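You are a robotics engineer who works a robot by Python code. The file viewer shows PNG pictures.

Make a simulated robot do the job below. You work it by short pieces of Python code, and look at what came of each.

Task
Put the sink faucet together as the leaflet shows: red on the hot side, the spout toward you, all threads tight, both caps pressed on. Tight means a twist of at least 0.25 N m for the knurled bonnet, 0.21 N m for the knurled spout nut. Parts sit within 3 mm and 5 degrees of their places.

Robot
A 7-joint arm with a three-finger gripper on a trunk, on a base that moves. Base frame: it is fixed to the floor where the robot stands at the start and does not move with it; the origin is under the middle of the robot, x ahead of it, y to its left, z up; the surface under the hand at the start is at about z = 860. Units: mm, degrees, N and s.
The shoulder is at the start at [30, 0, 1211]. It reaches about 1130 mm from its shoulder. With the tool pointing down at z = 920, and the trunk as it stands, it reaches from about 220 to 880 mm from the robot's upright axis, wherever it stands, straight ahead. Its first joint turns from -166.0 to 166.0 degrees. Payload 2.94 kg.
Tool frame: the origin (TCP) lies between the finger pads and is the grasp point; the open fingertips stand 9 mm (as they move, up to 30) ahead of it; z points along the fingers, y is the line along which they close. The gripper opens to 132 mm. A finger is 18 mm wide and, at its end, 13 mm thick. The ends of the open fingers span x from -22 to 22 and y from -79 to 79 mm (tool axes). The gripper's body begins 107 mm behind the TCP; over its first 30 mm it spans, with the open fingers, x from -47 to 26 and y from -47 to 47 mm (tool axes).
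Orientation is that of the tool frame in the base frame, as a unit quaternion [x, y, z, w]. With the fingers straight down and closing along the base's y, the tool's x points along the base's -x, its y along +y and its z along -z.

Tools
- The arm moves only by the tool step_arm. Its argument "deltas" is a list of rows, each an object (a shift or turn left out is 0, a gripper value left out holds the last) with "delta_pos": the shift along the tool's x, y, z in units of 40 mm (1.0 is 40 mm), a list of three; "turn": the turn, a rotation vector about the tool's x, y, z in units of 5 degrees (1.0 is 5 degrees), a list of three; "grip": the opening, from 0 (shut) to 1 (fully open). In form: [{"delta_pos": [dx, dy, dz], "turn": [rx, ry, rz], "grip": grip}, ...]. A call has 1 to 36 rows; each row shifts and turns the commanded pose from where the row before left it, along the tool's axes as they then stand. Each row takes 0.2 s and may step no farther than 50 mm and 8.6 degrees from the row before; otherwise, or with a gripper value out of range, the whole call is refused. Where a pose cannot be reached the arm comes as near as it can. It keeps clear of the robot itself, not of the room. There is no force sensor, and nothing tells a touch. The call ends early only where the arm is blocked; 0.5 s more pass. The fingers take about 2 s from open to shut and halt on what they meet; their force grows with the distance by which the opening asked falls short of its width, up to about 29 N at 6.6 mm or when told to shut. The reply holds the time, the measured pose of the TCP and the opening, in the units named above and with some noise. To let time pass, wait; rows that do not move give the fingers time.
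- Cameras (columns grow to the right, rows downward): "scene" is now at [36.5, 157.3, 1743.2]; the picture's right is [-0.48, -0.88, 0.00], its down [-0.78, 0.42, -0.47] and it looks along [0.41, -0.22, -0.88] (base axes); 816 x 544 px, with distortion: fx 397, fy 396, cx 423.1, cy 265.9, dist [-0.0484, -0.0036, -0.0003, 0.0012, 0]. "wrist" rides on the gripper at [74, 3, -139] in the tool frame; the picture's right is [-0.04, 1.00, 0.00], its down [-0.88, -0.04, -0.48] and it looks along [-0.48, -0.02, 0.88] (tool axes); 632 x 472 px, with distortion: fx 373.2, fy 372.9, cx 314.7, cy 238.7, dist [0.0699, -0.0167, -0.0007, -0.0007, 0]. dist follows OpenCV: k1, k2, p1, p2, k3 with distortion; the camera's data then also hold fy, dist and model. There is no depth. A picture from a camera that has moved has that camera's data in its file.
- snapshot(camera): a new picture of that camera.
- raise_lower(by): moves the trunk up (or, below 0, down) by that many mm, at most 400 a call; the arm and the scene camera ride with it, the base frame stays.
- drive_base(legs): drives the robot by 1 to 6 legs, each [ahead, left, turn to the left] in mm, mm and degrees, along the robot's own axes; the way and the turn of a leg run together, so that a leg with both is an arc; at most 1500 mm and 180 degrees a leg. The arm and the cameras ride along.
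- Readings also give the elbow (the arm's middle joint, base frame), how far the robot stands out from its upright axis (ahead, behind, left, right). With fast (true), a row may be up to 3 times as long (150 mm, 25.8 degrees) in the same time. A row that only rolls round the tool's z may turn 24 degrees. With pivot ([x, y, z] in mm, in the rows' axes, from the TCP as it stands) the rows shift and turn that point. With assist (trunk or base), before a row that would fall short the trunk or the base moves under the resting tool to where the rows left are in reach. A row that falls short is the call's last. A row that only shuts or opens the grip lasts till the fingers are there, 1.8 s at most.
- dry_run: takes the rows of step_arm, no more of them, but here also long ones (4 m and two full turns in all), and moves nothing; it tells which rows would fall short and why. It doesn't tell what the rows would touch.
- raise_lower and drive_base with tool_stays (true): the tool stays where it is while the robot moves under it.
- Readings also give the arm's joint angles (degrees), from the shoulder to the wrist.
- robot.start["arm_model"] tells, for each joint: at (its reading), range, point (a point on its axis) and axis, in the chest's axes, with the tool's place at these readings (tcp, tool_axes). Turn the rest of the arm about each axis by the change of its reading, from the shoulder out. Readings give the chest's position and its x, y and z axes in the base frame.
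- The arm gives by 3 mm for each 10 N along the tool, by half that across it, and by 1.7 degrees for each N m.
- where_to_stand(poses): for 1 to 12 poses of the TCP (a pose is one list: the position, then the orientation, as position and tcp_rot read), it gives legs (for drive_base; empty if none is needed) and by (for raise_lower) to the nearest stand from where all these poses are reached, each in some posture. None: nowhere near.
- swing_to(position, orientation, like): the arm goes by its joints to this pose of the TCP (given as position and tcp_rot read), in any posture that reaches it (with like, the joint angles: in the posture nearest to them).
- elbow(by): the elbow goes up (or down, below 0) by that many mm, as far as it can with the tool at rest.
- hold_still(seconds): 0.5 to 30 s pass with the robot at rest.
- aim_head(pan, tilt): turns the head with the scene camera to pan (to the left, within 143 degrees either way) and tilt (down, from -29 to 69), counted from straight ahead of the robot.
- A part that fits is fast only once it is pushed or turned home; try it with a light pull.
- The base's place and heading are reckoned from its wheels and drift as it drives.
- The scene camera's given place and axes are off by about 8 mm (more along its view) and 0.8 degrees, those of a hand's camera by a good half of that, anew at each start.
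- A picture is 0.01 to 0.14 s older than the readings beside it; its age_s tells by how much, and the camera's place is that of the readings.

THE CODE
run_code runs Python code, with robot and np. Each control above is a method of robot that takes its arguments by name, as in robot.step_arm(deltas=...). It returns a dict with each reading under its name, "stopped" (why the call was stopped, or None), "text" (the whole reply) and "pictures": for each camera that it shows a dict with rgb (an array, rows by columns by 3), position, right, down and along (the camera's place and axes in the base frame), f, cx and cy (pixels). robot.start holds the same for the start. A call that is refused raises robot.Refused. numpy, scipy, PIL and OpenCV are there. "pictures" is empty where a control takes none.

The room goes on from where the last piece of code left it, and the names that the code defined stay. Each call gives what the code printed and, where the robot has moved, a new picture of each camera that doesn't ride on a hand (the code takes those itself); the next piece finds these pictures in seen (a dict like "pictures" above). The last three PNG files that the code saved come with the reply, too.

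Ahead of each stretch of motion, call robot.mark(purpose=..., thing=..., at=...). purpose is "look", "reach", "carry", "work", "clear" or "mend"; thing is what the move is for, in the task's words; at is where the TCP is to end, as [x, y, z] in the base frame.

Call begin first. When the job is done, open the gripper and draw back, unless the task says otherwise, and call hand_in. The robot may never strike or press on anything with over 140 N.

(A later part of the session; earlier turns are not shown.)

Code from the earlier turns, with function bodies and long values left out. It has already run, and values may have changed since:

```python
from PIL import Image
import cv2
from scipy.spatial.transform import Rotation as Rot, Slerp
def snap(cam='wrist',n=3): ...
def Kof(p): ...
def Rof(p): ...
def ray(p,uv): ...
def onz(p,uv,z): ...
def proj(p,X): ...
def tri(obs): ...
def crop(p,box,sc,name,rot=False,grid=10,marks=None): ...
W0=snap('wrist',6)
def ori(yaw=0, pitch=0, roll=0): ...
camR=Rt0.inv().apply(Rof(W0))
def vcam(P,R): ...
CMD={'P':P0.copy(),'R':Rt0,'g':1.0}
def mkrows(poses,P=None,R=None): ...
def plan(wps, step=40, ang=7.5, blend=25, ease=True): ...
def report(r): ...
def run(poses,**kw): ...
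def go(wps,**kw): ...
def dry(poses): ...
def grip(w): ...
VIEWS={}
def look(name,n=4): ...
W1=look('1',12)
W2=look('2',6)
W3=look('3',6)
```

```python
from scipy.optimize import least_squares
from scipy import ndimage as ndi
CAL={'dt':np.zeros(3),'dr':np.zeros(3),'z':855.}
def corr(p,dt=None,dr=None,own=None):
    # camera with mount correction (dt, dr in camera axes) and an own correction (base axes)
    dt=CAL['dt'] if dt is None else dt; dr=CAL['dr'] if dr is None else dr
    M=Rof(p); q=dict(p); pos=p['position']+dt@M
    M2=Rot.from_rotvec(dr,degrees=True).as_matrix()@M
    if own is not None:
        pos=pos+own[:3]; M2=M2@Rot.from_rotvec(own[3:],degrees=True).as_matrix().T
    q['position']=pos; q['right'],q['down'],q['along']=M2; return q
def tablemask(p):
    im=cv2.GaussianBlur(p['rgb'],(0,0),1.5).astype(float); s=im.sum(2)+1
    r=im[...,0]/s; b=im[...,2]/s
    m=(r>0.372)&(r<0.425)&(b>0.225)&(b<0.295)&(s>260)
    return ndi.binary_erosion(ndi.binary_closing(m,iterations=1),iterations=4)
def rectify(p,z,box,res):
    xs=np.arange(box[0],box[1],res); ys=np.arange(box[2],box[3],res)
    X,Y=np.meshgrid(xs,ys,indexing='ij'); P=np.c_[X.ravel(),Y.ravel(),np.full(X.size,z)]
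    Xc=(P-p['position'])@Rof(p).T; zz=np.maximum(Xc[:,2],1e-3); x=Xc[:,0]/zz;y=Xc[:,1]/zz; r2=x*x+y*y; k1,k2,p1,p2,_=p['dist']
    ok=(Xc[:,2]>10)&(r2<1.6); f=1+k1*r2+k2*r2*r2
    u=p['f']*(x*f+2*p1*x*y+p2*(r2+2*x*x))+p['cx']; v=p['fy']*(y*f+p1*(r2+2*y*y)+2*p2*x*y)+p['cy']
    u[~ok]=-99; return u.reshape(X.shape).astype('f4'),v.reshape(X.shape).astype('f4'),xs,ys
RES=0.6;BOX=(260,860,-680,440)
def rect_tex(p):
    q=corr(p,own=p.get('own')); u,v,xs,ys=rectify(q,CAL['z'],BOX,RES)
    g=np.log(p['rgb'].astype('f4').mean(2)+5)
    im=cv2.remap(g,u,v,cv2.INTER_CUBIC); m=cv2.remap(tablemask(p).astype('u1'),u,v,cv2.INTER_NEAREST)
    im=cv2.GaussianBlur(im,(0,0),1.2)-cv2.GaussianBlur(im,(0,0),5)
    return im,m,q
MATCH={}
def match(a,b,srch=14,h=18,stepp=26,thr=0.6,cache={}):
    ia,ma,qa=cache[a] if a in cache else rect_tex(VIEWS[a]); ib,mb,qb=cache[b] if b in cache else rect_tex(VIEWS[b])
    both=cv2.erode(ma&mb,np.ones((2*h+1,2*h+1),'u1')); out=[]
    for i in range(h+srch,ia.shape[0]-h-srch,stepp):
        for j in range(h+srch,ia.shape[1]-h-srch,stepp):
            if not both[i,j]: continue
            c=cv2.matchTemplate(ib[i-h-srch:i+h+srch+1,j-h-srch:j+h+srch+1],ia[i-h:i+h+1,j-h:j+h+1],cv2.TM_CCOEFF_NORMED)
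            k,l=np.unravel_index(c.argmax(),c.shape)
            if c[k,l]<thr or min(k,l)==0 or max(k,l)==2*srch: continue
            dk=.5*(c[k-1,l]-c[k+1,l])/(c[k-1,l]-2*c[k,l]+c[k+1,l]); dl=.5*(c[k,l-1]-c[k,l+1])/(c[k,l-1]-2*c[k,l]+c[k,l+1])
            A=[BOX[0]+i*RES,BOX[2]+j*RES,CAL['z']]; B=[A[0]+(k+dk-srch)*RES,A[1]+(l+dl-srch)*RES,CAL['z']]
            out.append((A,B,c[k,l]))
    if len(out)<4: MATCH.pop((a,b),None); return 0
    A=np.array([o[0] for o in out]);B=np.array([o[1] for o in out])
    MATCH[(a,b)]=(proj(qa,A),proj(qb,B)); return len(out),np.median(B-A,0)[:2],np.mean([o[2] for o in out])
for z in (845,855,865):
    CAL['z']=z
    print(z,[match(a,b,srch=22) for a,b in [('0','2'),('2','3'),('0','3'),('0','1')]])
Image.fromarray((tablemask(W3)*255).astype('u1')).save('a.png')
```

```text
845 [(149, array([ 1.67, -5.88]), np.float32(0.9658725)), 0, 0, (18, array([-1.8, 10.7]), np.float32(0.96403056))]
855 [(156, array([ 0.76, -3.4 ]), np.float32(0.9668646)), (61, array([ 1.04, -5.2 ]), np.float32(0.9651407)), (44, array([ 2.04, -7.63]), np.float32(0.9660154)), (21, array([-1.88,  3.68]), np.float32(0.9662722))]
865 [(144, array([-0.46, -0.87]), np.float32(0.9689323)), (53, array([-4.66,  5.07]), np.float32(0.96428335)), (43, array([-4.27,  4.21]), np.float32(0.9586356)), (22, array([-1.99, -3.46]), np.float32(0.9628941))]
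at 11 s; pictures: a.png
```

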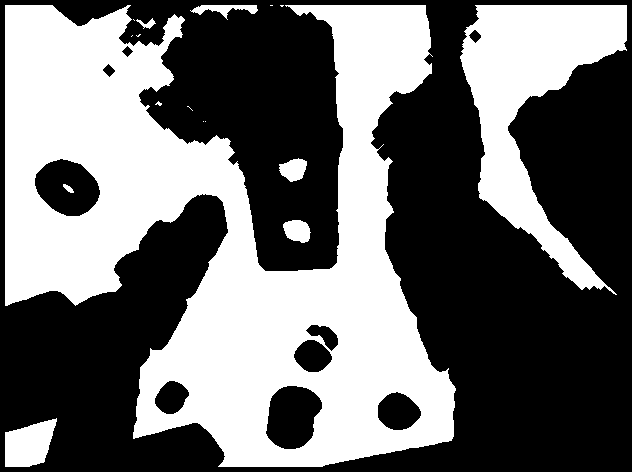

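```python
def tablemask(p):
    im=cv2.GaussianBlur(p['rgb'],(0,0),2).astype(float); s=im.sum(2)+1
    r=im[...,0]/s; b=im[...,2]/s
    m=(r>0.36)&(r<0.44)&(b>0.21)&(b<0.305)&(s>200)
    return ndi.binary_erosion(m,iterations=3)
CAL['z']=860.
for a,b in [('0','2'),('2','3'),('0','3'),('0','1'),('1','2')]: print(a,b,match(a,b,thr=0.85))
def und(p,uv): return np.c_[cv2.undistortPoints(np.array(uv,float).reshape(-1,1,2),Kof(p),np.array(p['dist'],float)).reshape(-1,2),np.ones(len(uv))]
def BA(base=None,sp=0.7,sr=0.12,verbose=True,store=True,names=None):
    names=names or sorted({n for k in MATCH for n in k}); idx={n:i for i,n in enumerate(names)}
    V={n:(base(VIEWS[n]) if base else VIEWS[n]) for n in names}
    U={k:(und(VIEWS[k[0]],m[0]),und(VIEWS[k[1]],m[1])) for k,m in MATCH.items() if k[0] in idx and k[1] in idx}
    def res(x,split=False):
        dt,dr,z=x[:3],x[3:6],x[6]; own=x[7:].reshape(-1,6)
        C={n:corr(V[n],dt,dr,own[idx[n]]) for n in names}; out=[]
        M={n:np.array([c['right'],c['down'],c['along']]) for n,c in C.items()}
        for k,(ua,ub) in U.items():
            P=[];D=[]
            for n,u in zip(k,(ua,ub)):
                d=u@M[n]; o=C[n]['position']; t=(z-o[2])/d[:,2]; P.append(o[:2]+d[:,:2]*t[:,None]); D.append(t)
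            e=(P[0]-P[1])/(np.hypot(D[0],D[1])/373*0.25)[:,None]
            e=e/(1+(e**2).sum(1,keepdims=True)/4)**.25
            out.append(e.ravel()*min(1,np.sqrt(60/len(e))))
        pr=np.r_[dt/4,dr/0.45,(own/np.array([sp]*3+[sr]*3)).ravel()]
        if split: return out,pr
        return np.concatenate(out+[pr])
    x0=np.r_[CAL['dt'],CAL['dr'],CAL['z'],np.concatenate([VIEWS[n].get('own',np.zeros(6)) for n in names])]
    s=least_squares(res,x0,method='lm'); x=s.x; o,pr=res(x,True)
    sd=np.sqrt(np.diag(np.linalg.inv(s.jac.T@s.jac)))
    if verbose:
        print('dt',x[:3],'dr',x[3:6],'z',round(x[6],2),'sd',sd[:7],'data rms',np.sqrt(np.mean(np.concatenate(o)**2)).round(2),'prior',(pr**2).sum().round(1))
        if verbose>1:
            for n in names: print('  ',n,x[7:].reshape(-1,6)[idx[n]])
    if store:
        CAL.update(dt=x[:3],dr=x[3:6],z=x[6])
        for n in names: VIEWS[n]['own']=x[7:].reshape(-1,6)[idx[n]].copy()
    return x
camT=np.array([74.,2.6,-139.])
def b_read(p):
    q=dict(p); q['position']=p['Pm']+p['Rm'].apply(camT); q['right'],q['down'],q['along']=p['Rm'].apply(camR); return q
def b_cmd(p):
    q=dict(p); q['position']=p['Pc']+p['Rc'].apply(camT); q['right'],q['down'],q['along']=p['Rc'].apply(camR); return q
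BA(b_read,verbose=2,store=False);BA(b_cmd,verbose=2,store=False);BA(verbose=2);
for n,p in VIEWS.items(): print(n,(Rot.from_matrix(p['Rm'].inv().apply(Rof(p)).T)*Rot.from_matrix(camR.T).inv()).as_rotvec(degrees=True))
```

```text
0 2 (215, array([-0.06, -1.8 ]), np.float32(0.9644311))
2 3 (65, array([-1.84, -0.02]), np.float32(0.97196186))
0 3 (50, array([-1.13, -1.7 ]), np.float32(0.9735759))
0 1 (24, array([-1.91,  0.1 ]), np.float32(0.9648738))
1 2 (22, array([ 1.77, -2.71]), np.float32(0.9672369))
dt [ 0.02  1.47 -1.75] dr [-0.1   0.3  -0.16] z 862.96 sd [3.78 2.29 2.27 0.08 0.1  0.13 2.25] data rms 0.09 prior 7.0
   0 [-0.37 -0.37 -0.42 -0.05 -0.01  0.03]
   1 [-0.11  0.09 -0.04  0.01  0.04 -0.01]
   2 [ 0.8   0.39  0.96  0.01  0.04 -0.01]
   3 [-0.32 -0.11 -0.5   0.02 -0.07 -0.02]
dt [ 1.07  3.72 -0.91] dr [0.01 0.37 0.12] z 861.3 sd [3.79 2.3  2.28 0.08 0.1  0.13 2.26] data rms 0.1 prior 10.3
   0 [ 0.65 -0.49 -0.37  0.06  0.04  0.07]
   1 [-0.2   0.15  0.15  0.07  0.02  0.07]
   2 [-0.71  0.05  0.12 -0.07 -0.01 -0.17]
   3 [ 0.26  0.3   0.1  -0.12 -0.01  0.08]
dt [ 0.61 -1.38  1.39] dr [0.03 0.14 0.1 ] z 858.66 sd [3.78 2.3  2.28 0.08 0.1  0.13 2.26] data rms 0.1 prior 5.5
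   0 [ 0.06 -0.58  0.53  0.    0.07 -0.03]
   1 [ 0.08  0.19 -0.03  0.02  0.02 -0.06]
   2 [-0.41  0.58 -0.19 -0.01  0.    0.12]
   3 [ 0.27 -0.2  -0.32 -0.01 -0.08 -0.03]
0 [0. 0. 0.]
1 [-0.18  0.19  0.05]
2 [-0.05  0.17  0.19]
3 [-0.02  0.17  0.04]
at 11 s; pictures: none, as the robot has not moved
```

```python
def multi(items,name):
    ims=[]
    for it in items:
        p,box,sc=it[:3]; crop(p,box,sc,'_t.png',marks=it[3] if len(it)>3 else None); ims.append(Image.open('_t.png').copy())
    import os; os.remove('_t.png')
    im=Image.new('RGB',(sum(i.width+6 for i in ims),max(i.height for i in ims))); x=0
    for i in ims: im.paste(i,(x,0)); x+=i.width+6
    im.save(name)
multi([(W1,(90,205,170,295),9),(W1,(440,160,520,310),9)],'a.png')
multi([(W3,(170,185,240,275),10),(W3,(375,150,445,290),10)],'b.png')
```

```text
at 11 s; pictures: a.png, b.png
```

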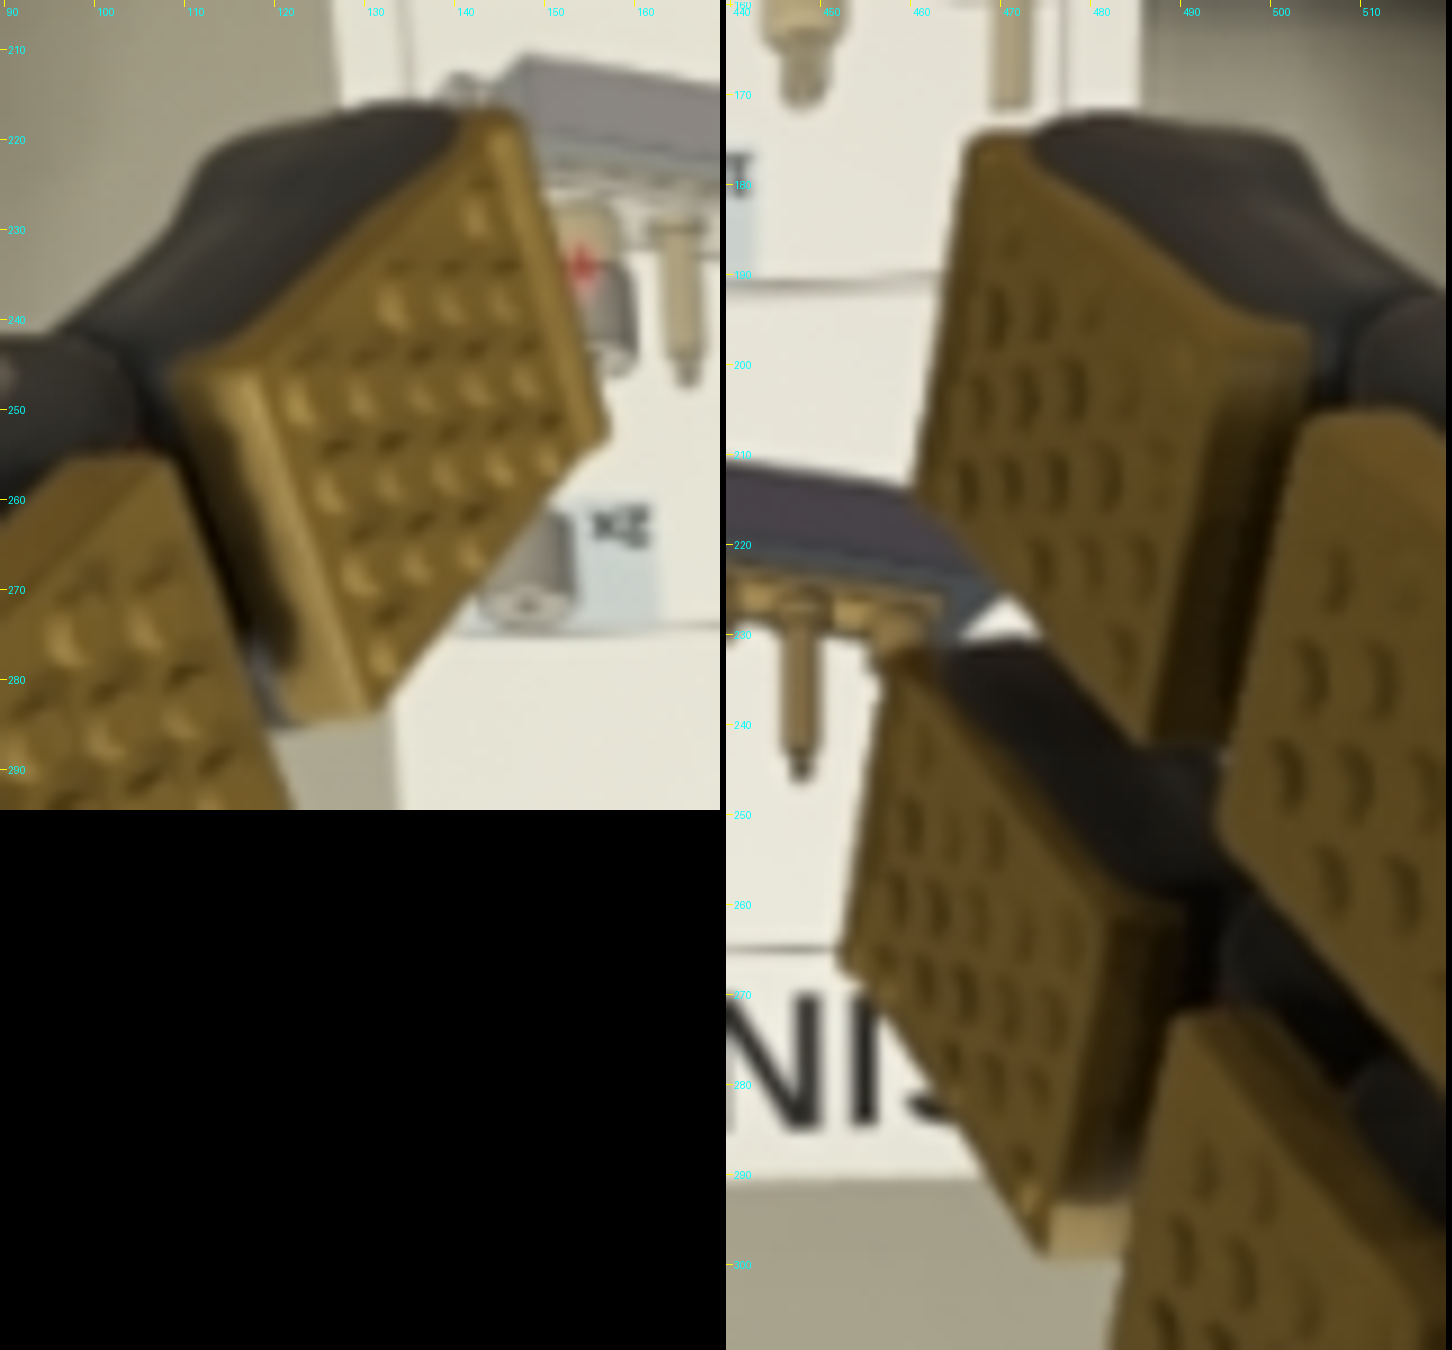

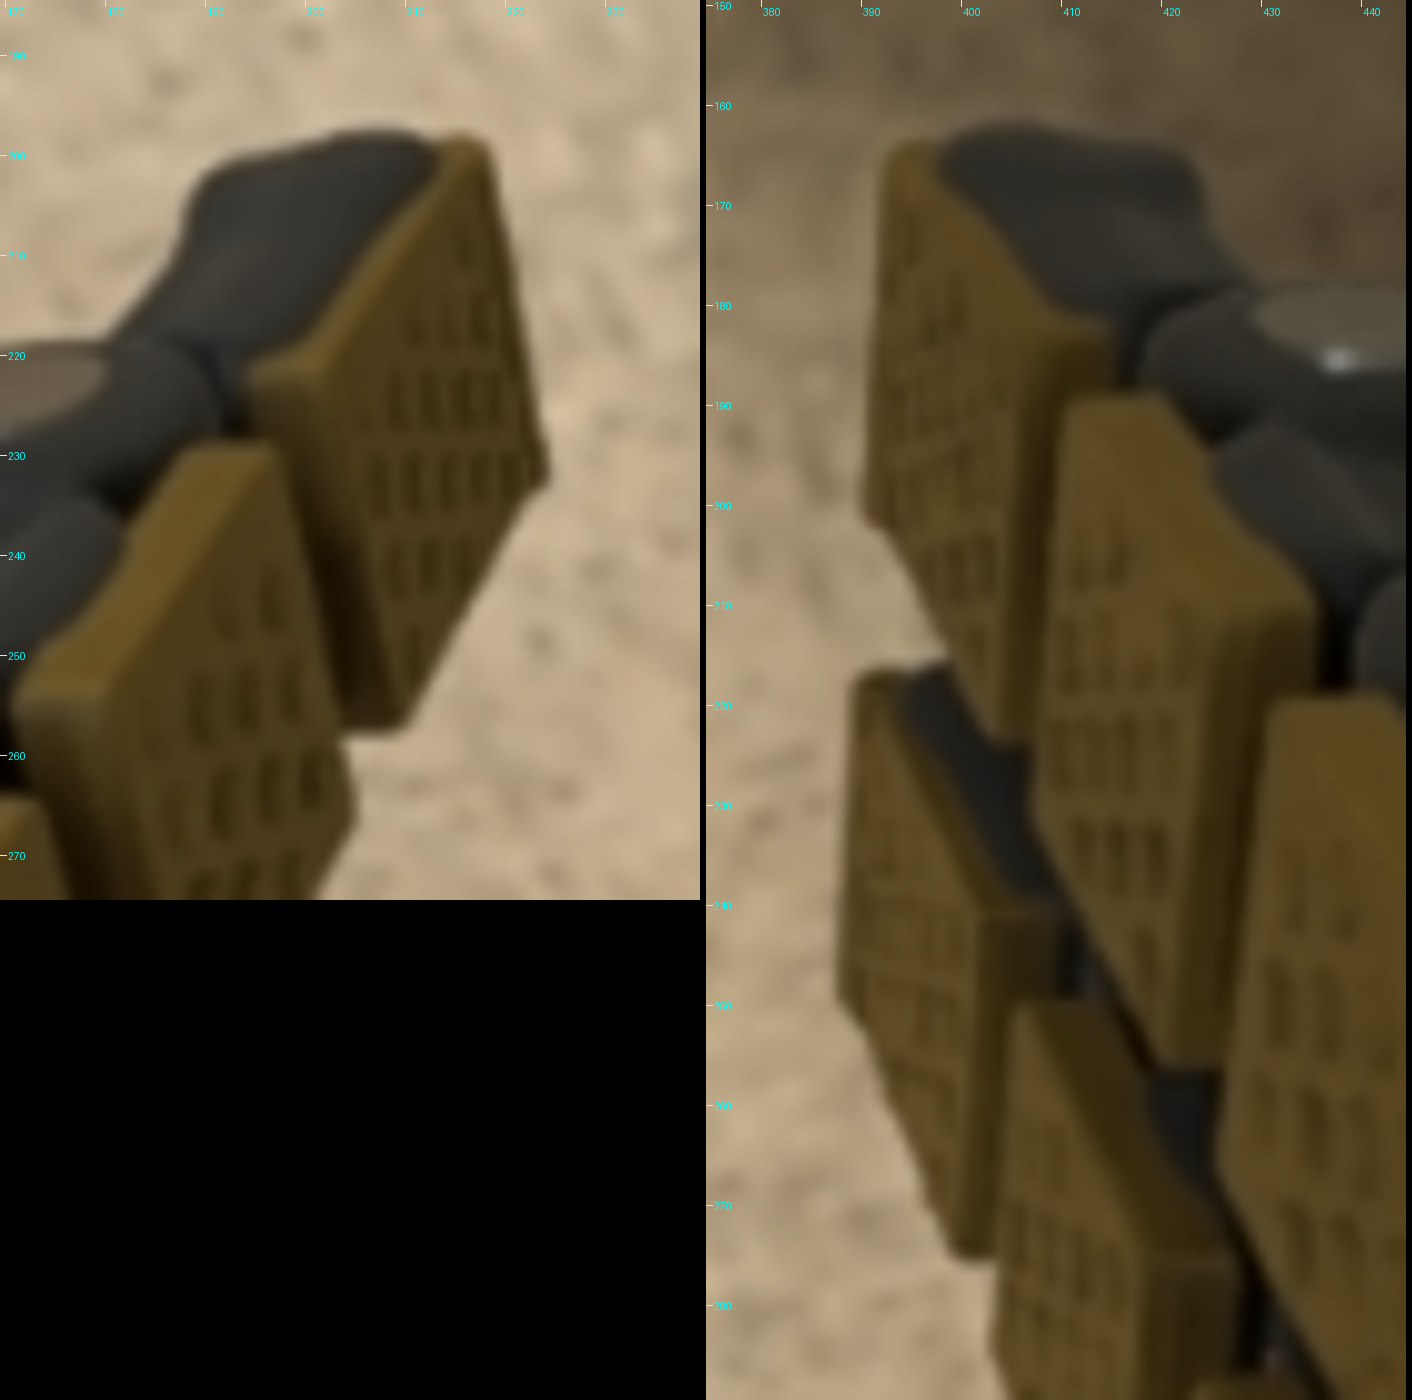

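```python
FO={132.1:[(147.3,217),(157.7,253.3),(117.5,246),(131.5,284),(466.3,174.3),(460,214),(494.5,197),(485.5,242.3),(457,232),(451.5,267),(481.5,260.5),(474.5,299.5)],
    80.2:[(218.3,198.2),(224.6,233.3),(201.5,221.5),(210,258),(392.2,163.8),(389.7,201.7),(408.3,182.5),(403,224),(389,216.6),(387.3,249.8),(402,240),(399.3,275.5)]}
def padpts(w,tip,a,c,L):
    o=[]
    for xc,y in ((0,-w/2),(c,w/2),(-c,w/2)):
        o+=[(xc+a,y,tip),(xc-a,y,tip),(xc+a,y,tip-L),(xc-a,y,tip-L)]
    return np.array(o)
def toolcam(T,dr):
    p=dict(W0); p['position']=np.array(T,float); p['right'],p['down'],p['along']=Rot.from_rotvec(dr,degrees=True).as_matrix()@camR; return p
def f(x):
    c=toolcam(x[:3],x[3:6]); e=[]
    for w,t in ((132.1,9),(80.2,x[6])): e.append((proj(c,padpts(w+x[10],t,*x[7:10]))-np.array(FO[w])).ravel()/0.5)
    return np.r_[np.concatenate(e),(x[3:6]-np.array([-0.1,0.3,-0.16]))/0.15,x[10]/0.5]
s=least_squares(f,np.r_[74,3,-139,0,0,0,24,8,13,22,0]); print(s.x,np.sqrt(np.diag(np.linalg.inv(s.jac.T@s.jac)))); print(s.fun*.5)
print('BA cam in tool',camT+CAL['dt']@camR)
```

```text
[  72.58    7.42 -137.27   -0.59   -0.07   -0.15   26.97    8.91   12.92   25.34    1.2 ] [0.34 0.37 0.49 0.13 0.12 0.04 0.22 0.05 0.07 0.19 0.33]
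[-1.06 -0.62 -1.08 -0.61  0.74 -0.69  0.24  1.65  0.67 -0.68  0.53  0.15 -0.64 -0.09 -0.7   0.33  0.91 -1.04  1.13 -1.32 -0.32  0.89 -0.57  0.25 -0.77  0.15
 -0.92 -1.08  1.87 -0.01  1.04  0.85  1.13  0.09  1.43 -0.78 -2.82  0.48 -0.67  0.27  1.23 -0.2   1.12 -1.24 -0.94  1.37 -0.77  1.14 -1.64 -1.23  0.04  1.2 ]
BA cam in tool [  74.52    3.23 -137.12]
at 11 s; pictures: none, as the robot has not moved
```

```python
camR0=Rot.concatenate([Rot.from_matrix(p['Rm'].inv().apply(Rof(p)).T) for p in VIEWS.values()]).mean().as_matrix().T
camR=camR0; camT=np.array([74.,2.6,-139.])
FPRI={'T':np.array([72.8,7.0,-137.4]),'s':np.array([1.2,1.2,1.])}
def mkbase(p):
    # prior pose of the camera: mean of the picture's own data and of the TCP reading
    if 'raw' in p: return p
    p['raw']={k:p[k].copy() for k in ('position','right','down','along')}
    Ra=Rot.from_matrix(Rof(p).T); Rb=Rot.from_matrix(p['Rm'].apply(camR).T)
    M=Rot.concatenate([Ra,Rb]).mean().as_matrix().T
    p['position']=.5*(p['position']+p['Pm']+p['Rm'].apply(camT)); p['right'],p['down'],p['along']=M; return p
for p in VIEWS.values(): mkbase(p)
def BA(sp=0.6,sr=0.1,verbose=1,names=None):
    names=names or sorted({n for k in MATCH for n in k}); idx={n:i for i,n in enumerate(names)}
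    U={k:(und(VIEWS[k[0]],m[0]),und(VIEWS[k[1]],m[1])) for k,m in MATCH.items() if k[0] in idx and k[1] in idx}
    for k in U:
        n=len(U[k][0])
        if n>60: ii=np.linspace(0,n-1,60).astype(int); U[k]=(U[k][0][ii],U[k][1][ii])
    M0=np.array([Rof(VIEWS[n]) for n in names]); P0_=np.array([VIEWS[n]['position'] for n in names])
    ia=np.concatenate([[idx[k[0]]]*len(u[0]) for k,u in U.items()]); ib=np.concatenate([[idx[k[1]]]*len(u[0]) for k,u in U.items()])
    ua=np.concatenate([u[0] for u in U.values()]); ub=np.concatenate([u[1] for u in U.values()])
    def res(x,split=False):
        dt,dr,z=x[:3],x[3:6],x[6]; own=x[7:].reshape(-1,6)
        pos=P0_+np.einsum('j,njk->nk',dt,M0)+own[:,:3]
        M=Rot.from_rotvec(dr,degrees=True).as_matrix()@M0@Rot.from_rotvec(own[:,3:],degrees=True).as_matrix().transpose(0,2,1)
        P=[];D=[]
        for i,u in ((ia,ua),(ib,ub)):
            d=np.einsum('nj,njk->nk',u,M[i]); t=(z-pos[i,2])/d[:,2]; P.append(pos[i,:2]+d[:,:2]*t[:,None]); D.append(t)
        e=(P[0]-P[1])/(np.hypot(D[0],D[1])/373*0.1)[:,None]
        e=e/(1+(e**2).sum(1,keepdims=True)/2)**.4
        pr=np.r_[(camT+dt@camR-FPRI['T'])/FPRI['s'],dr/0.45,(own/np.array([sp]*3+[sr]*3)).ravel()]
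        return (e,pr) if split else np.r_[e.ravel(),pr]
    x=np.r_[CAL['dt'],CAL['dr'],CAL['z'],np.concatenate([VIEWS[n].get('own',np.zeros(6)) for n in names])]
    s=least_squares(res,x,method='trf',max_nfev=25); x=s.x; o,pr=res(x,True)
    sd=np.sqrt(np.diag(np.linalg.inv(s.jac.T@s.jac)))
    CAL.update(dt=x[:3],dr=x[3:6],z=x[6])
    for n in names: VIEWS[n]['own']=x[7:].reshape(-1,6)[idx[n]].copy()
    if verbose: print('T',camT+x[:3]@camR,'dr',x[3:6],'z',round(x[6],2),'sd',sd[:7],'rms',np.sqrt(np.mean(o**2)).round(2),'prior',(pr**2).sum().round(1),'n',len(names))
    if verbose>1:
        for n in names: print('  ',n,VIEWS[n]['own'],'tcp-cmd',*tcperr(n))
def C(n): return corr(VIEWS[n],own=VIEWS[n].get('own'))
def TC(): return toolcam(camT+CAL['dt']@camR,CAL['dr'])
def tcp_of(n):
    c=C(n); t=TC(); R=Rot.from_matrix(Rof(c).T@Rof(t)); return c['position']-R.apply(t['position']),R
def tcperr(n):
    P,R=tcp_of(n); return P-VIEWS[n]['Pc'],(R*VIEWS[n]['Rc'].inv()).as_rotvec(degrees=True)
BA(verbose=2)
def circ(c,r,a0=0,a1=360,n=48):
    a=np.radians(np.linspace(a0,a1,n,endpoint=(a1-a0)<360)); return np.c_[c[0]+r*np.cos(a),c[1]+r*np.sin(a),np.full(n,c[2])]
def edges(p,uv,nrm,w=2.5):
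    im=p['rgb'].astype(float); ts=np.arange(-w-1,w+1.01,.25)
    pts=uv[:,None,:]+ts[None,:,None]*nrm[:,None,:]
    pr=np.stack([ndi.map_coordinates(im[...,k],[pts[...,1],pts[...,0]],order=3,mode='nearest') for k in range(3)],-1)
    g=np.linalg.norm(ndi.gaussian_filter1d(pr,1.6,axis=1,order=1),axis=2)*4
    g[:,:4]=0;g[:,-4:]=0; k=g.argmax(1); i=np.arange(len(k))
    a,b,c=g[i,k-1],g[i,k],g[i,np.minimum(k+1,len(ts)-1)]; d=.5*(a-c)/np.minimum(a-2*b+c,-1e-6)
    ok=(a>0)&(c>0)
    return uv+(ts[k]+d*.25)[:,None]*nrm,b*ok
def fitcirc(cams,c,r,fix=(),arcs=None,w=2.5,gmin=8,it=3,show=True):
    x=np.r_[c,r].astype(float); free=[i for i,k in enumerate('xyzr') if k not in fix]
    for t in range(it):
        obs=[]
        for j,p in enumerate(cams):
            arc=(arcs[j] if arcs and arcs[j] else [(0,360)])
            A=np.concatenate([circ(x[:3],x[3],a,b,max(6,int((b-a)/6))) for a,b in arc]); T=np.c_[-(A[:,1]-x[1]),A[:,0]-x[0],0*A[:,0]]/x[3]*.05
            uv=proj(p,A); tg=proj(p,A+T)-uv; nr=np.c_[tg[:,1],-tg[:,0]]; nr/=np.linalg.norm(nr,axis=1)[:,None]
            e,g=edges(p,uv,nr,w if t==0 else min(w,1.5)); ok=(g>gmin)&(uv[:,0]>3)&(uv[:,1]>3)&(uv[:,0]<p['rgb'].shape[1]-4)&(uv[:,1]<p['rgb'].shape[0]-4)
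            if ok.sum(): obs.append((p,ray(p,e[ok].reshape(-1,2)),e[ok]))
        def f(y):
            z=x.copy(); z[free]=y; o=[]
            for p,d,_ in obs:
                tt=(z[2]-p['position'][2])/d[:,2]; P=p['position']+d*tt[:,None]; o.append((np.hypot(P[:,0]-z[0],P[:,1]-z[1])-z[3])/tt*373)
            return np.concatenate(o)
        s=least_squares(f,x[free],loss='cauchy',f_scale=.25); x[free]=s.x
    if show: print('circle',x,'n',[len(o[2]) for o in obs],'med',np.median(abs(s.fun)).round(2))
    return x
c0,c2,c3=C('0'),C('2'),C('3')
print(tri([(c0,(361,131)),(c2,(227.3,169))]),tri([(c0,(461.5,113.3)),(c2,(360,140.5))]))
X=tri([(c0,(361,131)),(c2,(227.3,169))])[0]; co=fitcirc([c0,c2],X,15); ci=fitcirc([c0,c2],co[:3],10.3)
X=tri([(c0,(461.5,113.3)),(c2,(360,140.5))])[0]; ho=fitcirc([c0,c2],X,15); hi=fitcirc([c0,c2],ho[:3],10.3)
X=tri([(c0,(426.7,139)),(c2,(285.7,189))]); print(X); pt=fitcirc([c0,c2],X[0],4.5,w=1.5)
for n,a,b in [('c1',(315,88.5),(167,112)),('c2',(494.5,55.5),(404,57)),('brass',(342.7,112),(207.8,143.3)),('brass2',(470,90),(374.7,105.5)),('hub',(333.3,262.3),(238.8,328)),('h1',(236.4,130.3),(78.3,170.5)),('bon1',(597,203),(570.7,240.5))]: print(n,*tri([(c0,a),(c2,b)]))
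crop(W3,(220,15,350,275),5.5,'a.png')
```

```text
T [  73.18    6.99 -137.77] dr [ 0.02  0.27 -0.01] z 859.64 sd [1.19 0.97 0.92 0.06 0.07 0.08 1.06] rms 0.27 prior 6.5 n 4
   0 [ 0.12 -0.5   0.22 -0.01  0.03  0.  ] tcp-cmd [ 0.42 -0.51 -0.46] [-0.05 -0.04  0.04]
   1 [-0.16  0.19 -0.26 -0.02  0.05 -0.05] tcp-cmd [-3.03  0.18  1.45] [-0.03  0.03 -0.  ]
   2 [0.24 0.49 0.52 0.01 0.01 0.05] tcp-cmd [-0.88 -0.92  1.01] [-0.23 -0.08 -0.22]
   3 [-0.2  -0.19 -0.47  0.02 -0.11 -0.03] tcp-cmd [ 0.92 -1.25  1.66] [-0.34 -0.05  0.01]
(array([499.35, -77.26, 930.82]), [array([-0. , -0.1]), array([0. , 0.1])]) (array([486.95,  24.58, 932.79]), [array([0. , 0.2]), array([-0.1, -0.2])])
circle [499.04 -76.73 933.4   14.54] n [59, 60] med 0.07
circle [498.96 -76.7  933.41  10.26] n [60, 58] med 0.05
circle [487.35  24.54 933.6   14.55] n [60, 59] med 0.06
circle [487.31  24.49 933.49  10.3 ] n [60, 60] med 0.05
(array([494.17, -26.3 , 999.01]), [array([0. , 0.1]), array([-0.1, -0.1])])
circle [ 493.34  -25.98 1000.64    4.42] n [52, 41] med 0.1
c1 [ 459.75 -124.42  895.37] [array([-0. , -0.1]), array([0. , 0.1])]
c2 [438.88  62.69 895.38] [array([-0. ,  0.2]), array([-0. , -0.2])]
brass [483.94 -94.99 906.41] [array([0. , 0.3]), array([-0.1, -0.4])]
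brass2 [468.7   39.09 906.7 ] [array([-0. , -0.1]), array([0. , 0.1])]
hub [ 678.32 -109.23  905.94] [array([0.2, 0.3]), array([-0.2, -0.3])]
h1 [ 502.3  -218.79  886.66] [array([-0., -0.]), array([0., 0.])]
bon1 [612.55 219.15 892.52] [array([-0.1, -0. ]), array([0.1, 0. ])]
at 11 s; pictures: a.png
```

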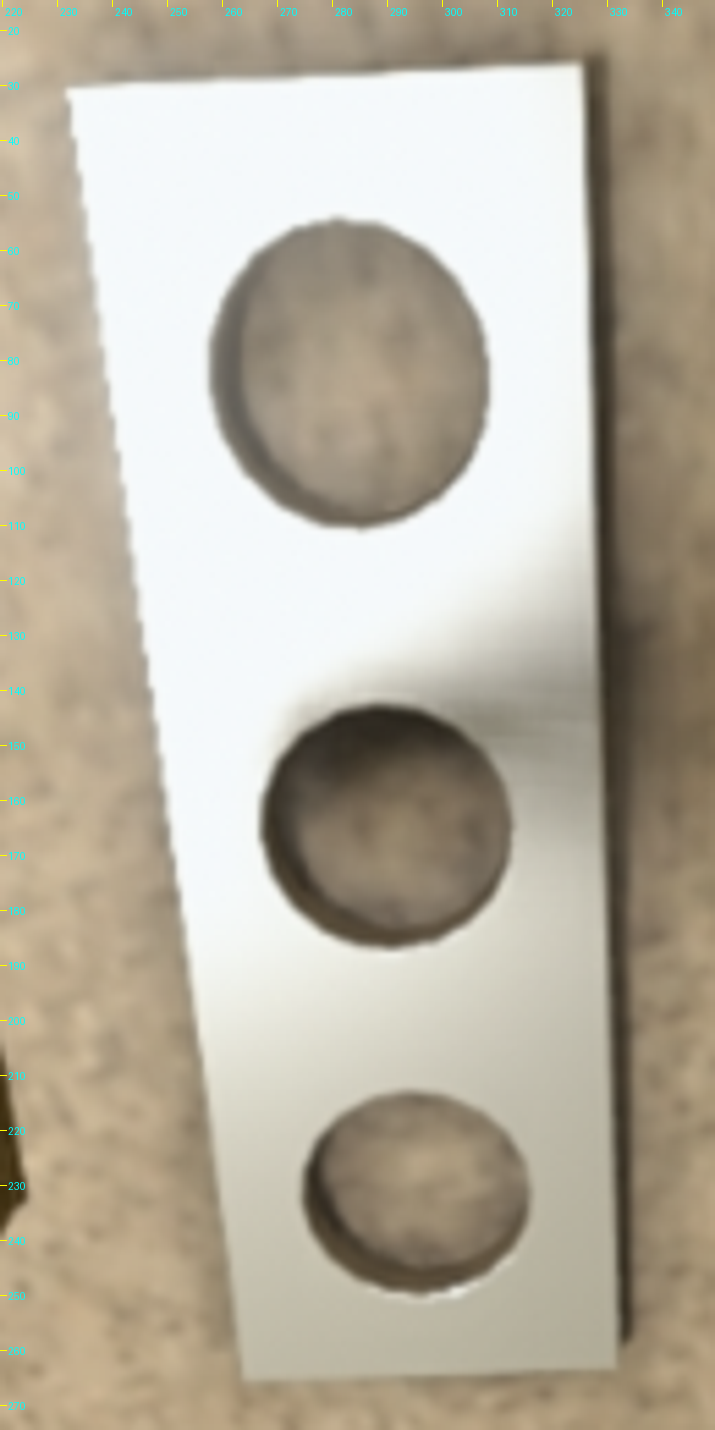

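```python
for z in (863.5,865.6):
    H=[fitcirc([c3],onz(c3,uv,z),15.6,fix='z',w=3) for uv in [(283.5,82.5),(290,164.5),(295.5,231)]]
    K=onz(c3,[(231.7,30.6),(325.7,25.9),(331.7,263.2),(263.8,265.6)],z)
    print(z,np.linalg.norm(H[0][:2]-H[2][:2]),np.degrees(np.arctan2(*(H[2]-H[0])[[1,0]])),K,np.linalg.norm(K-np.roll(K,1,0),axis=1),K.mean(0))
# wall position
print(onz(c3,[(432,0),(447,100),(463,200)],860))
for n,uv in dict(nut=(313,340),bon=(292,407),wash=(399,409),redcap=(173,392),ring2=(68,187)).items(): print(n,onz(c3,uv,862))
```

```text
circle [323.84 292.41 863.5   15.76] n [60] med 0.07
circle [374.69 282.75 863.5   15.69] n [60] med 0.1
circle [425.38 273.19 863.5   15.63] n [60] med 0.08
863.5 103.33838645139551 -10.716439607652836 [[290.46 271.13 863.5 ]
 [300.43 324.52 863.5 ]
 [459.06 294.25 863.5 ]
 [449.1  241.12 863.5 ]] [161.45  54.32 161.49  54.06] [374.76 282.75 863.5 ]
circle [323.66 292.64 865.6   15.63] n [60] med 0.07
circle [374.08 283.06 865.6   15.56] n [60] med 0.1
circle [424.35 273.59 865.6   15.5 ] n [60] med 0.08
865.6 102.47290365935892 -10.716439573353515 [[290.55 271.53 865.6 ]
 [300.45 324.48 865.6 ]
 [457.75 294.46 865.6 ]
 [447.87 241.78 865.6 ]] [160.1   53.86 160.14  53.61] [374.15 283.06 865.6 ]
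[[302.69 385.16 860.  ]
 [357.76 390.64 860.  ]
 [429.52 397.74 860.  ]]
nut [535.86 260.63 862.  ]
bon [617.59 219.45 862.  ]
wash [643.3  323.47 862.  ]
redcap [569.59 112.66 862.  ]
ring2 [356.08 126.88 862.  ]
at 11 s; pictures: none, as the robot has not moved
```

```python
TEX={}
def tex(n,fresh=False):
    if fresh or n not in TEX: TEX[n]=rect_tex(VIEWS[n])
    return TEX[n]
def match2(a,b,srch=10,h=14,thr=0.85,maxn=90):
    ia,ma,qa=tex(a); ib,mb,qb=tex(b)
    both=cv2.erode(ma&mb,np.ones((2*h+1,2*h+1),'u1')); A_=both.sum()
    if A_<200: return 0
    stepp=int(max(10,np.sqrt(A_/maxn))); out=[]
    I,J=np.nonzero(both[::stepp,::stepp])
    for i,j in zip(I*stepp,J*stepp):
        if min(i,j)<h+srch or i>=ia.shape[0]-h-srch or j>=ia.shape[1]-h-srch: continue
        c=cv2.matchTemplate(ib[i-h-srch:i+h+srch+1,j-h-srch:j+h+srch+1],ia[i-h:i+h+1,j-h:j+h+1],cv2.TM_CCOEFF_NORMED)
        k,l=np.unravel_index(c.argmax(),c.shape)
        if c[k,l]<thr or min(k,l)==0 or max(k,l)==2*srch: continue
        dk=.5*(c[k-1,l]-c[k+1,l])/(c[k-1,l]-2*c[k,l]+c[k+1,l]); dl=.5*(c[k,l-1]-c[k,l+1])/(c[k,l-1]-2*c[k,l]+c[k,l+1])
        out.append((BOX[0]+i*RES,BOX[2]+j*RES,(k+dk-srch)*RES,(l+dl-srch)*RES))
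    if len(out)<5: MATCH.pop((a,b),None); return 0
    o=np.array(out); z=np.full(len(o),qa['zmap'])
    MATCH[(a,b)]=(proj(qa,np.c_[o[:,:2],z]),proj(qb,np.c_[o[:,:2]+o[:,2:],np.full(len(o),qb['zmap'])])); return len(o)
_rt=rect_tex
def rect_tex(p):
    im,m,q=_rt(p); q['zmap']=CAL['z']; return im,m,q
KEY=['0','2','3']
def solve_own(n):
    ks=[k for k in MATCH if k[1]==n]
    if not ks: print('no table matches'); return
    X=np.concatenate([onz(C(k[0]),MATCH[k][0],CAL['z']) for k in ks]); uv=np.concatenate([MATCH[k][1] for k in ks])
    wt=np.concatenate([np.linalg.norm(onz(C(k[0]),MATCH[k][0],CAL['z'])-C(k[0])['position'],axis=1) for k in ks])
    u=und(VIEWS[n],uv)
    def f(o):
        c=corr(VIEWS[n],own=o); d=u@np.array([c['right'],c['down'],c['along']]); t=(CAL['z']-c['position'][2])/d[:,2]
        e=(c['position'][:2]+d[:,:2]*t[:,None]-X[:,:2])/(np.hypot(wt,t)/373*.15)[:,None]; e=e/(1+(e**2).sum(1,keepdims=True)/2)**.4
        return np.r_[e.ravel(),o[:3]/.8,o[3:]/.12]
    s=least_squares(f,VIEWS[n].get('own',np.zeros(6))); VIEWS[n]['own']=s.x
    return len(uv),np.sqrt(np.mean(s.fun[:-6]**2)).round(2)
OFF={'P':np.zeros(3),'R':Rot.identity()}
def setoff(n):
    e,r=tcperr(n); OFF['P']=e; OFF['R']=Rot.from_rotvec(r,degrees=True)
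def loc(n,key=False,off=True,k=5,nn=4):
    p=mkbase(look(n,nn)); m=tex(n,True)[1]
    sc=sorted([(int((tex(a)[1]&m).sum()),a) for a in KEY if a!=n],reverse=True)[:k]
    for s_,a in sc: match2(a,n,srch=14)
    solve_own(n); tex(n,True)
    for s_,a in sc: match2(a,n,srch=4)
    q=solve_own(n)
    if key: KEY.append(n)
    else: TEX.pop(n)
    if off: setoff(n)
    P,R=tcp_of(n); print('view',n,'fit',q,'own',p.get('own'),'TCP',P,'tcp-cmd',*tcperr(n))
    return C(n)
def W(P,R=None,g=None):
    # a waypoint in the map frame
    return (np.array(P,float)-OFF['P'],None if R is None else OFF['R'].inv()*R,g)
setoff('3')
PL=np.array([373.8,283.3]); Rp=ori(-10.72)
r=go([W([*PL,930],Rp,68),W([*PL,892.5],Rp,68)],step=30)
c=loc('4',key=True)
tp=TC(); crop(c,(0,0,632,472),2.4,'a.png',grid=20,marks=proj(tp,padpts(r['width']+1,28.5,8.9,12.9,25.3)))
```

```text
t 12.5 pos [375.  283.  891.8] err [ 2.12 -1.55  0.96] rerr [0.12, -0.1, -0.05] w 67.9 J [-39.2, 14.9, 36.6, 108.4, 0.9, 19.4, 49.1]  
view 4 fit (255, np.float64(0.22)) own [-0.08 -0.31  0.1  -0.02  0.03  0.08] TCP [375.05 282.82 892.25] tcp-cmd [ 2.18 -1.73  1.4 ] [ 0.09 -0.11  0.03]
at 12 s; pictures: scene, a.png
```

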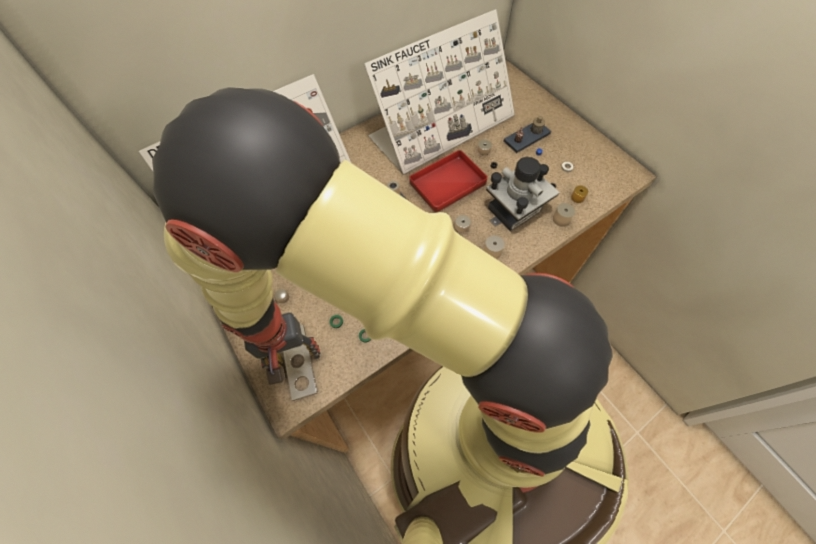

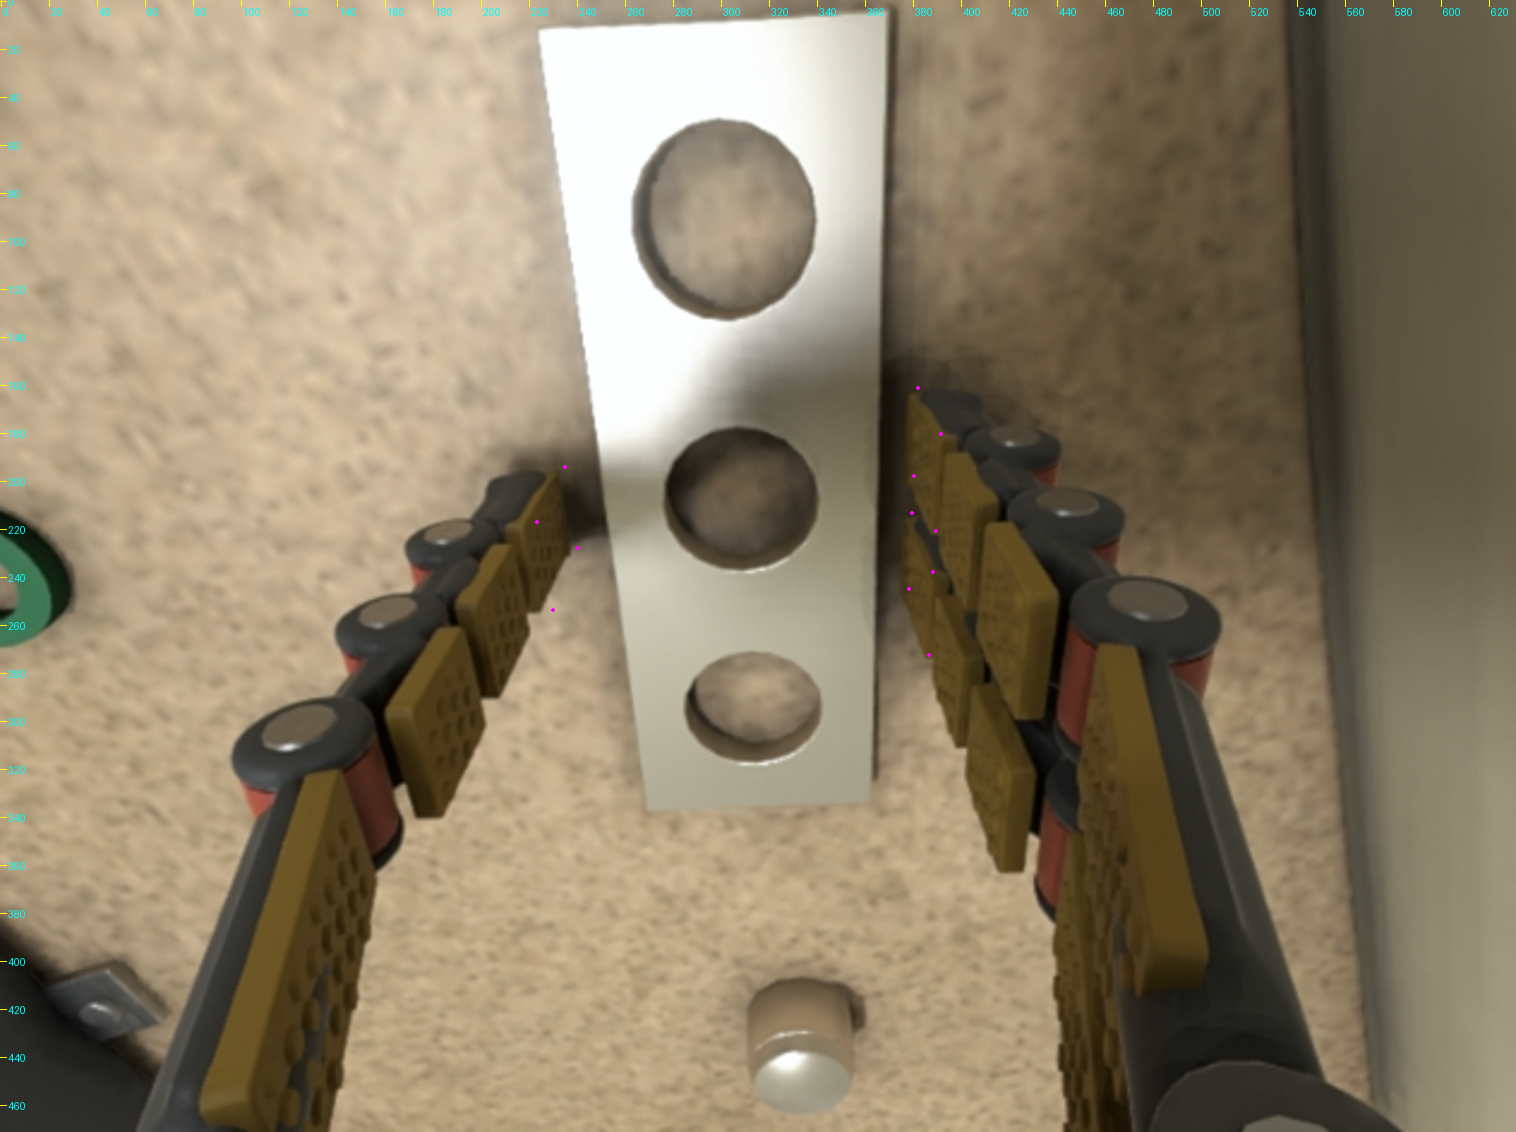

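```python
def bright(p,g=0.6):
    q=dict(p); q['rgb']=(255*(p['rgb']/255.)**g).astype('u1'); return q
multi([(bright(c),(190,185,260,275),10),(bright(c),(355,150,425,290),10)],'b.png')
c3=C('3');c4=C('4')
H=[fitcirc([c3,c4],[x,y,866.5],15.5,w=3) for x,y in [(323.6,292.7),(373.8,283.3),(423.9,273.8)]]
print(np.linalg.norm(H[0][:2]-H[2][:2]))
```

```text
circle [323.51 292.78 867.32  15.57] n [60, 60] med 0.11
circle [373.58 283.3  867.44  15.37] n [60, 60] med 0.15
circle [423.38 273.94 867.57  15.35] n [60, 60] med 0.1
101.63136433848184
at 12 s; pictures: b.png
```

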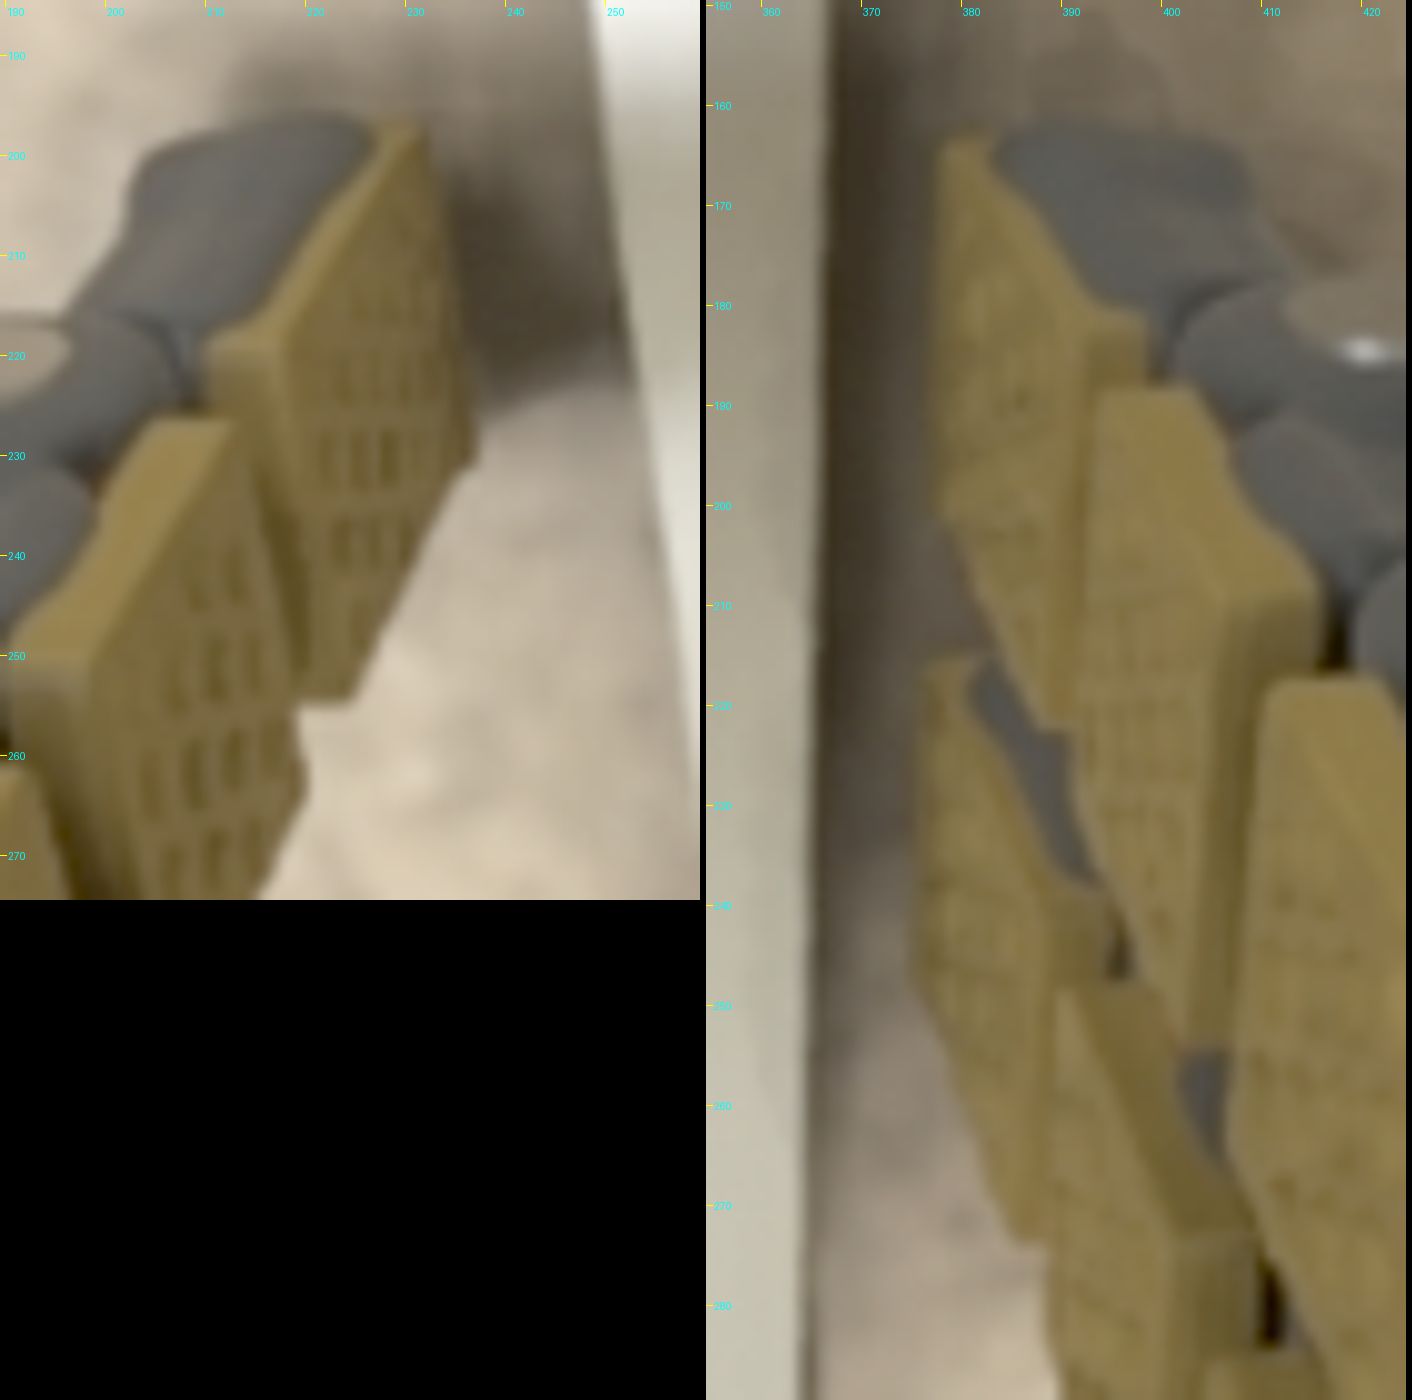

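```python
FO[67.9]=[(231.3,196.3),(237.4,231),(216.7,218.7),(224.6,254.7),(378,163.5),(377.3,200.5),(392,181.5),(387.8,222.5),(376,215.3),(375,247),(389,238.5),(385.3,274)]
def fingerfit():
    ws=list(FO)
    def model(x,i,w):
        P=padpts(w+x[6],9 if i==0 else x[11+i-1],*x[3:6]); base=np.array([0,0,1,1]*3); sg=np.array([-1]*4+[1]*8)
        P[:,1]+=base*np.where(sg<0,-x[7],x[8]); P[:4,0]+=x[9]; P[:4,2]+=x[10]; return P
    def f(x):
        c=toolcam(x[:3],CAL['dr'])
        return np.r_[np.concatenate([(proj(c,model(x,i,w))-np.array(FO[w])).ravel()/.5 for i,w in enumerate(ws)]),x[6]/1,x[9]/.3,x[10]/.3]
    s=least_squares(f,np.r_[74,3,-139,8,13,22,0,0,0,0,0,[27]*(len(ws)-1)]); print(ws,s.x,'\nsd',np.sqrt(np.diag(np.linalg.inv(s.jac.T@s.jac)))); print((s.fun*.5)[:-3].reshape(-1,24).round(1)); return s.x
BA()
fx=fingerfit()
```

```text
T [  73.15    7.01 -137.8 ] dr [0.01 0.28 0.  ] z 859.61 sd [1.18 0.95 0.92 0.05 0.06 0.07 0.99] rms 0.28 prior 7.6 n 5
[132.1, 80.2, 67.9] [  74.45    8.69 -137.37    9.05   13.04   24.08    1.12    1.27    1.48   -0.16    0.04   27.23   29.03] 
sd [0.22 0.07 0.39 0.05 0.06 0.17 0.29 0.14 0.09 0.14 0.24 0.2  0.22]
[[-0.1  0.1  0.1  0.2  0.  -1.2 -0.2  0.9 -0.5  0.  -0.7  1.2  0.3 -0.3  0.   0.1 -0.3 -0.2 -0.1 -0.3  0.4  0.3  0.1 -0.4]
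 [-0.2  0.5 -0.2 -0.6  0.1 -0.6 -0.5  0.1  0.3  0.2  0.6 -0.3 -1.1 -0.2  1.  -0.4  0.5  0.   0.4 -0.8  0.7  0.4  0.8  0.1]
 [ 0.6  0.5  0.  -0.5  0.7 -0.2 -0.2  0.7  0.2  0.  -0.6 -0.  -1.4 -0.   0.5 -0.2  0.2  0.3  0.   0.7 -1.6  0.4  0.3 -0.2]]
at 12 s; pictures: none, as the robot has not moved
```

```python
FPRI={'T':np.array([74.45,8.7,-137.4]),'s':np.array([.6,.5,.7])}
BA(verbose=2); TEX.clear(); setoff('4')
c3=C('3');c4=C('4')
H=[fitcirc([c3,c4],[x,y,866.5],15.5,w=3) for x,y in [(323.6,292.7),(373.8,283.3),(423.9,273.8)]]
PL=H[1][:2]; ZT=CAL['z']
w=W([*PL,ZT+31.5],Rp); print(w[0]-CMD['P'])
run([(w[0],w[1],None),(w[0],w[1],45/132)])
c=loc('5')
H5=[fitcirc([c],h[:3],15.5,fix='z',w=3) for h in H]
crop(c,(0,0,632,472),2,'a.png',grid=20)
```

```text
T [  74.41    8.71 -137.63] dr [ 0.02  0.29 -0.03] z 859.35 sd [0.5  0.58 0.64 0.05 0.06 0.07 0.8 ] rms 0.28 prior 7.3 n 5
   0 [ 0.19 -0.45  0.19 -0.01  0.03 -0.01] tcp-cmd [ 0.49 -0.47 -0.48] [-0.04 -0.04  0.02]
   1 [-0.26  0.18 -0.09 -0.    0.04 -0.05] tcp-cmd [-3.12  0.18  1.66] [-0.01  0.02 -0.01]
   2 [0.31 0.53 0.5  0.01 0.02 0.04] tcp-cmd [-0.83 -0.88  0.99] [-0.23 -0.07 -0.23]
   3 [-0.17 -0.07 -0.57  0.02 -0.11 -0.05] tcp-cmd [ 0.96 -1.15  1.57] [-0.34 -0.06 -0.01]
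   4 [-0.06 -0.19 -0.03 -0.02  0.03  0.06] tcp-cmd [ 2.2  -1.64  1.28] [ 0.08 -0.12  0.01]
circle [322.63 294.78 867.06  15.57] n [60, 60] med 0.11
circle [372.71 285.25 867.14  15.38] n [60, 60] med 0.16
circle [422.51 275.84 867.28  15.35] n [60, 60] med 0.1
[-2.37  2.34 -1.27]
t 13.5 pos [372.  286.3 890.5] err [ 1.49 -0.59  0.93] rerr [0.11, 0.11, -0.06] w 53.7 J [-39.8, 15.3, 36.5, 108.1, 0.3, 20.0, 50.3]  
view 5 fit (323, np.float64(0.26)) own [ 0.8  -0.86  0.4  -0.03 -0.01  0.03] TCP [372.24 285.45 890.73] tcp-cmd [ 1.74 -1.45  1.15] [0.04 0.07 0.01]
circle [322.7  294.8  867.06  15.62] n [60] med 0.16
circle [372.81 285.27 867.14  15.31] n [60] med 0.12
circle [422.56 275.8  867.28  15.33] n [60] med 0.1
at 14 s; pictures: scene, a.png
```

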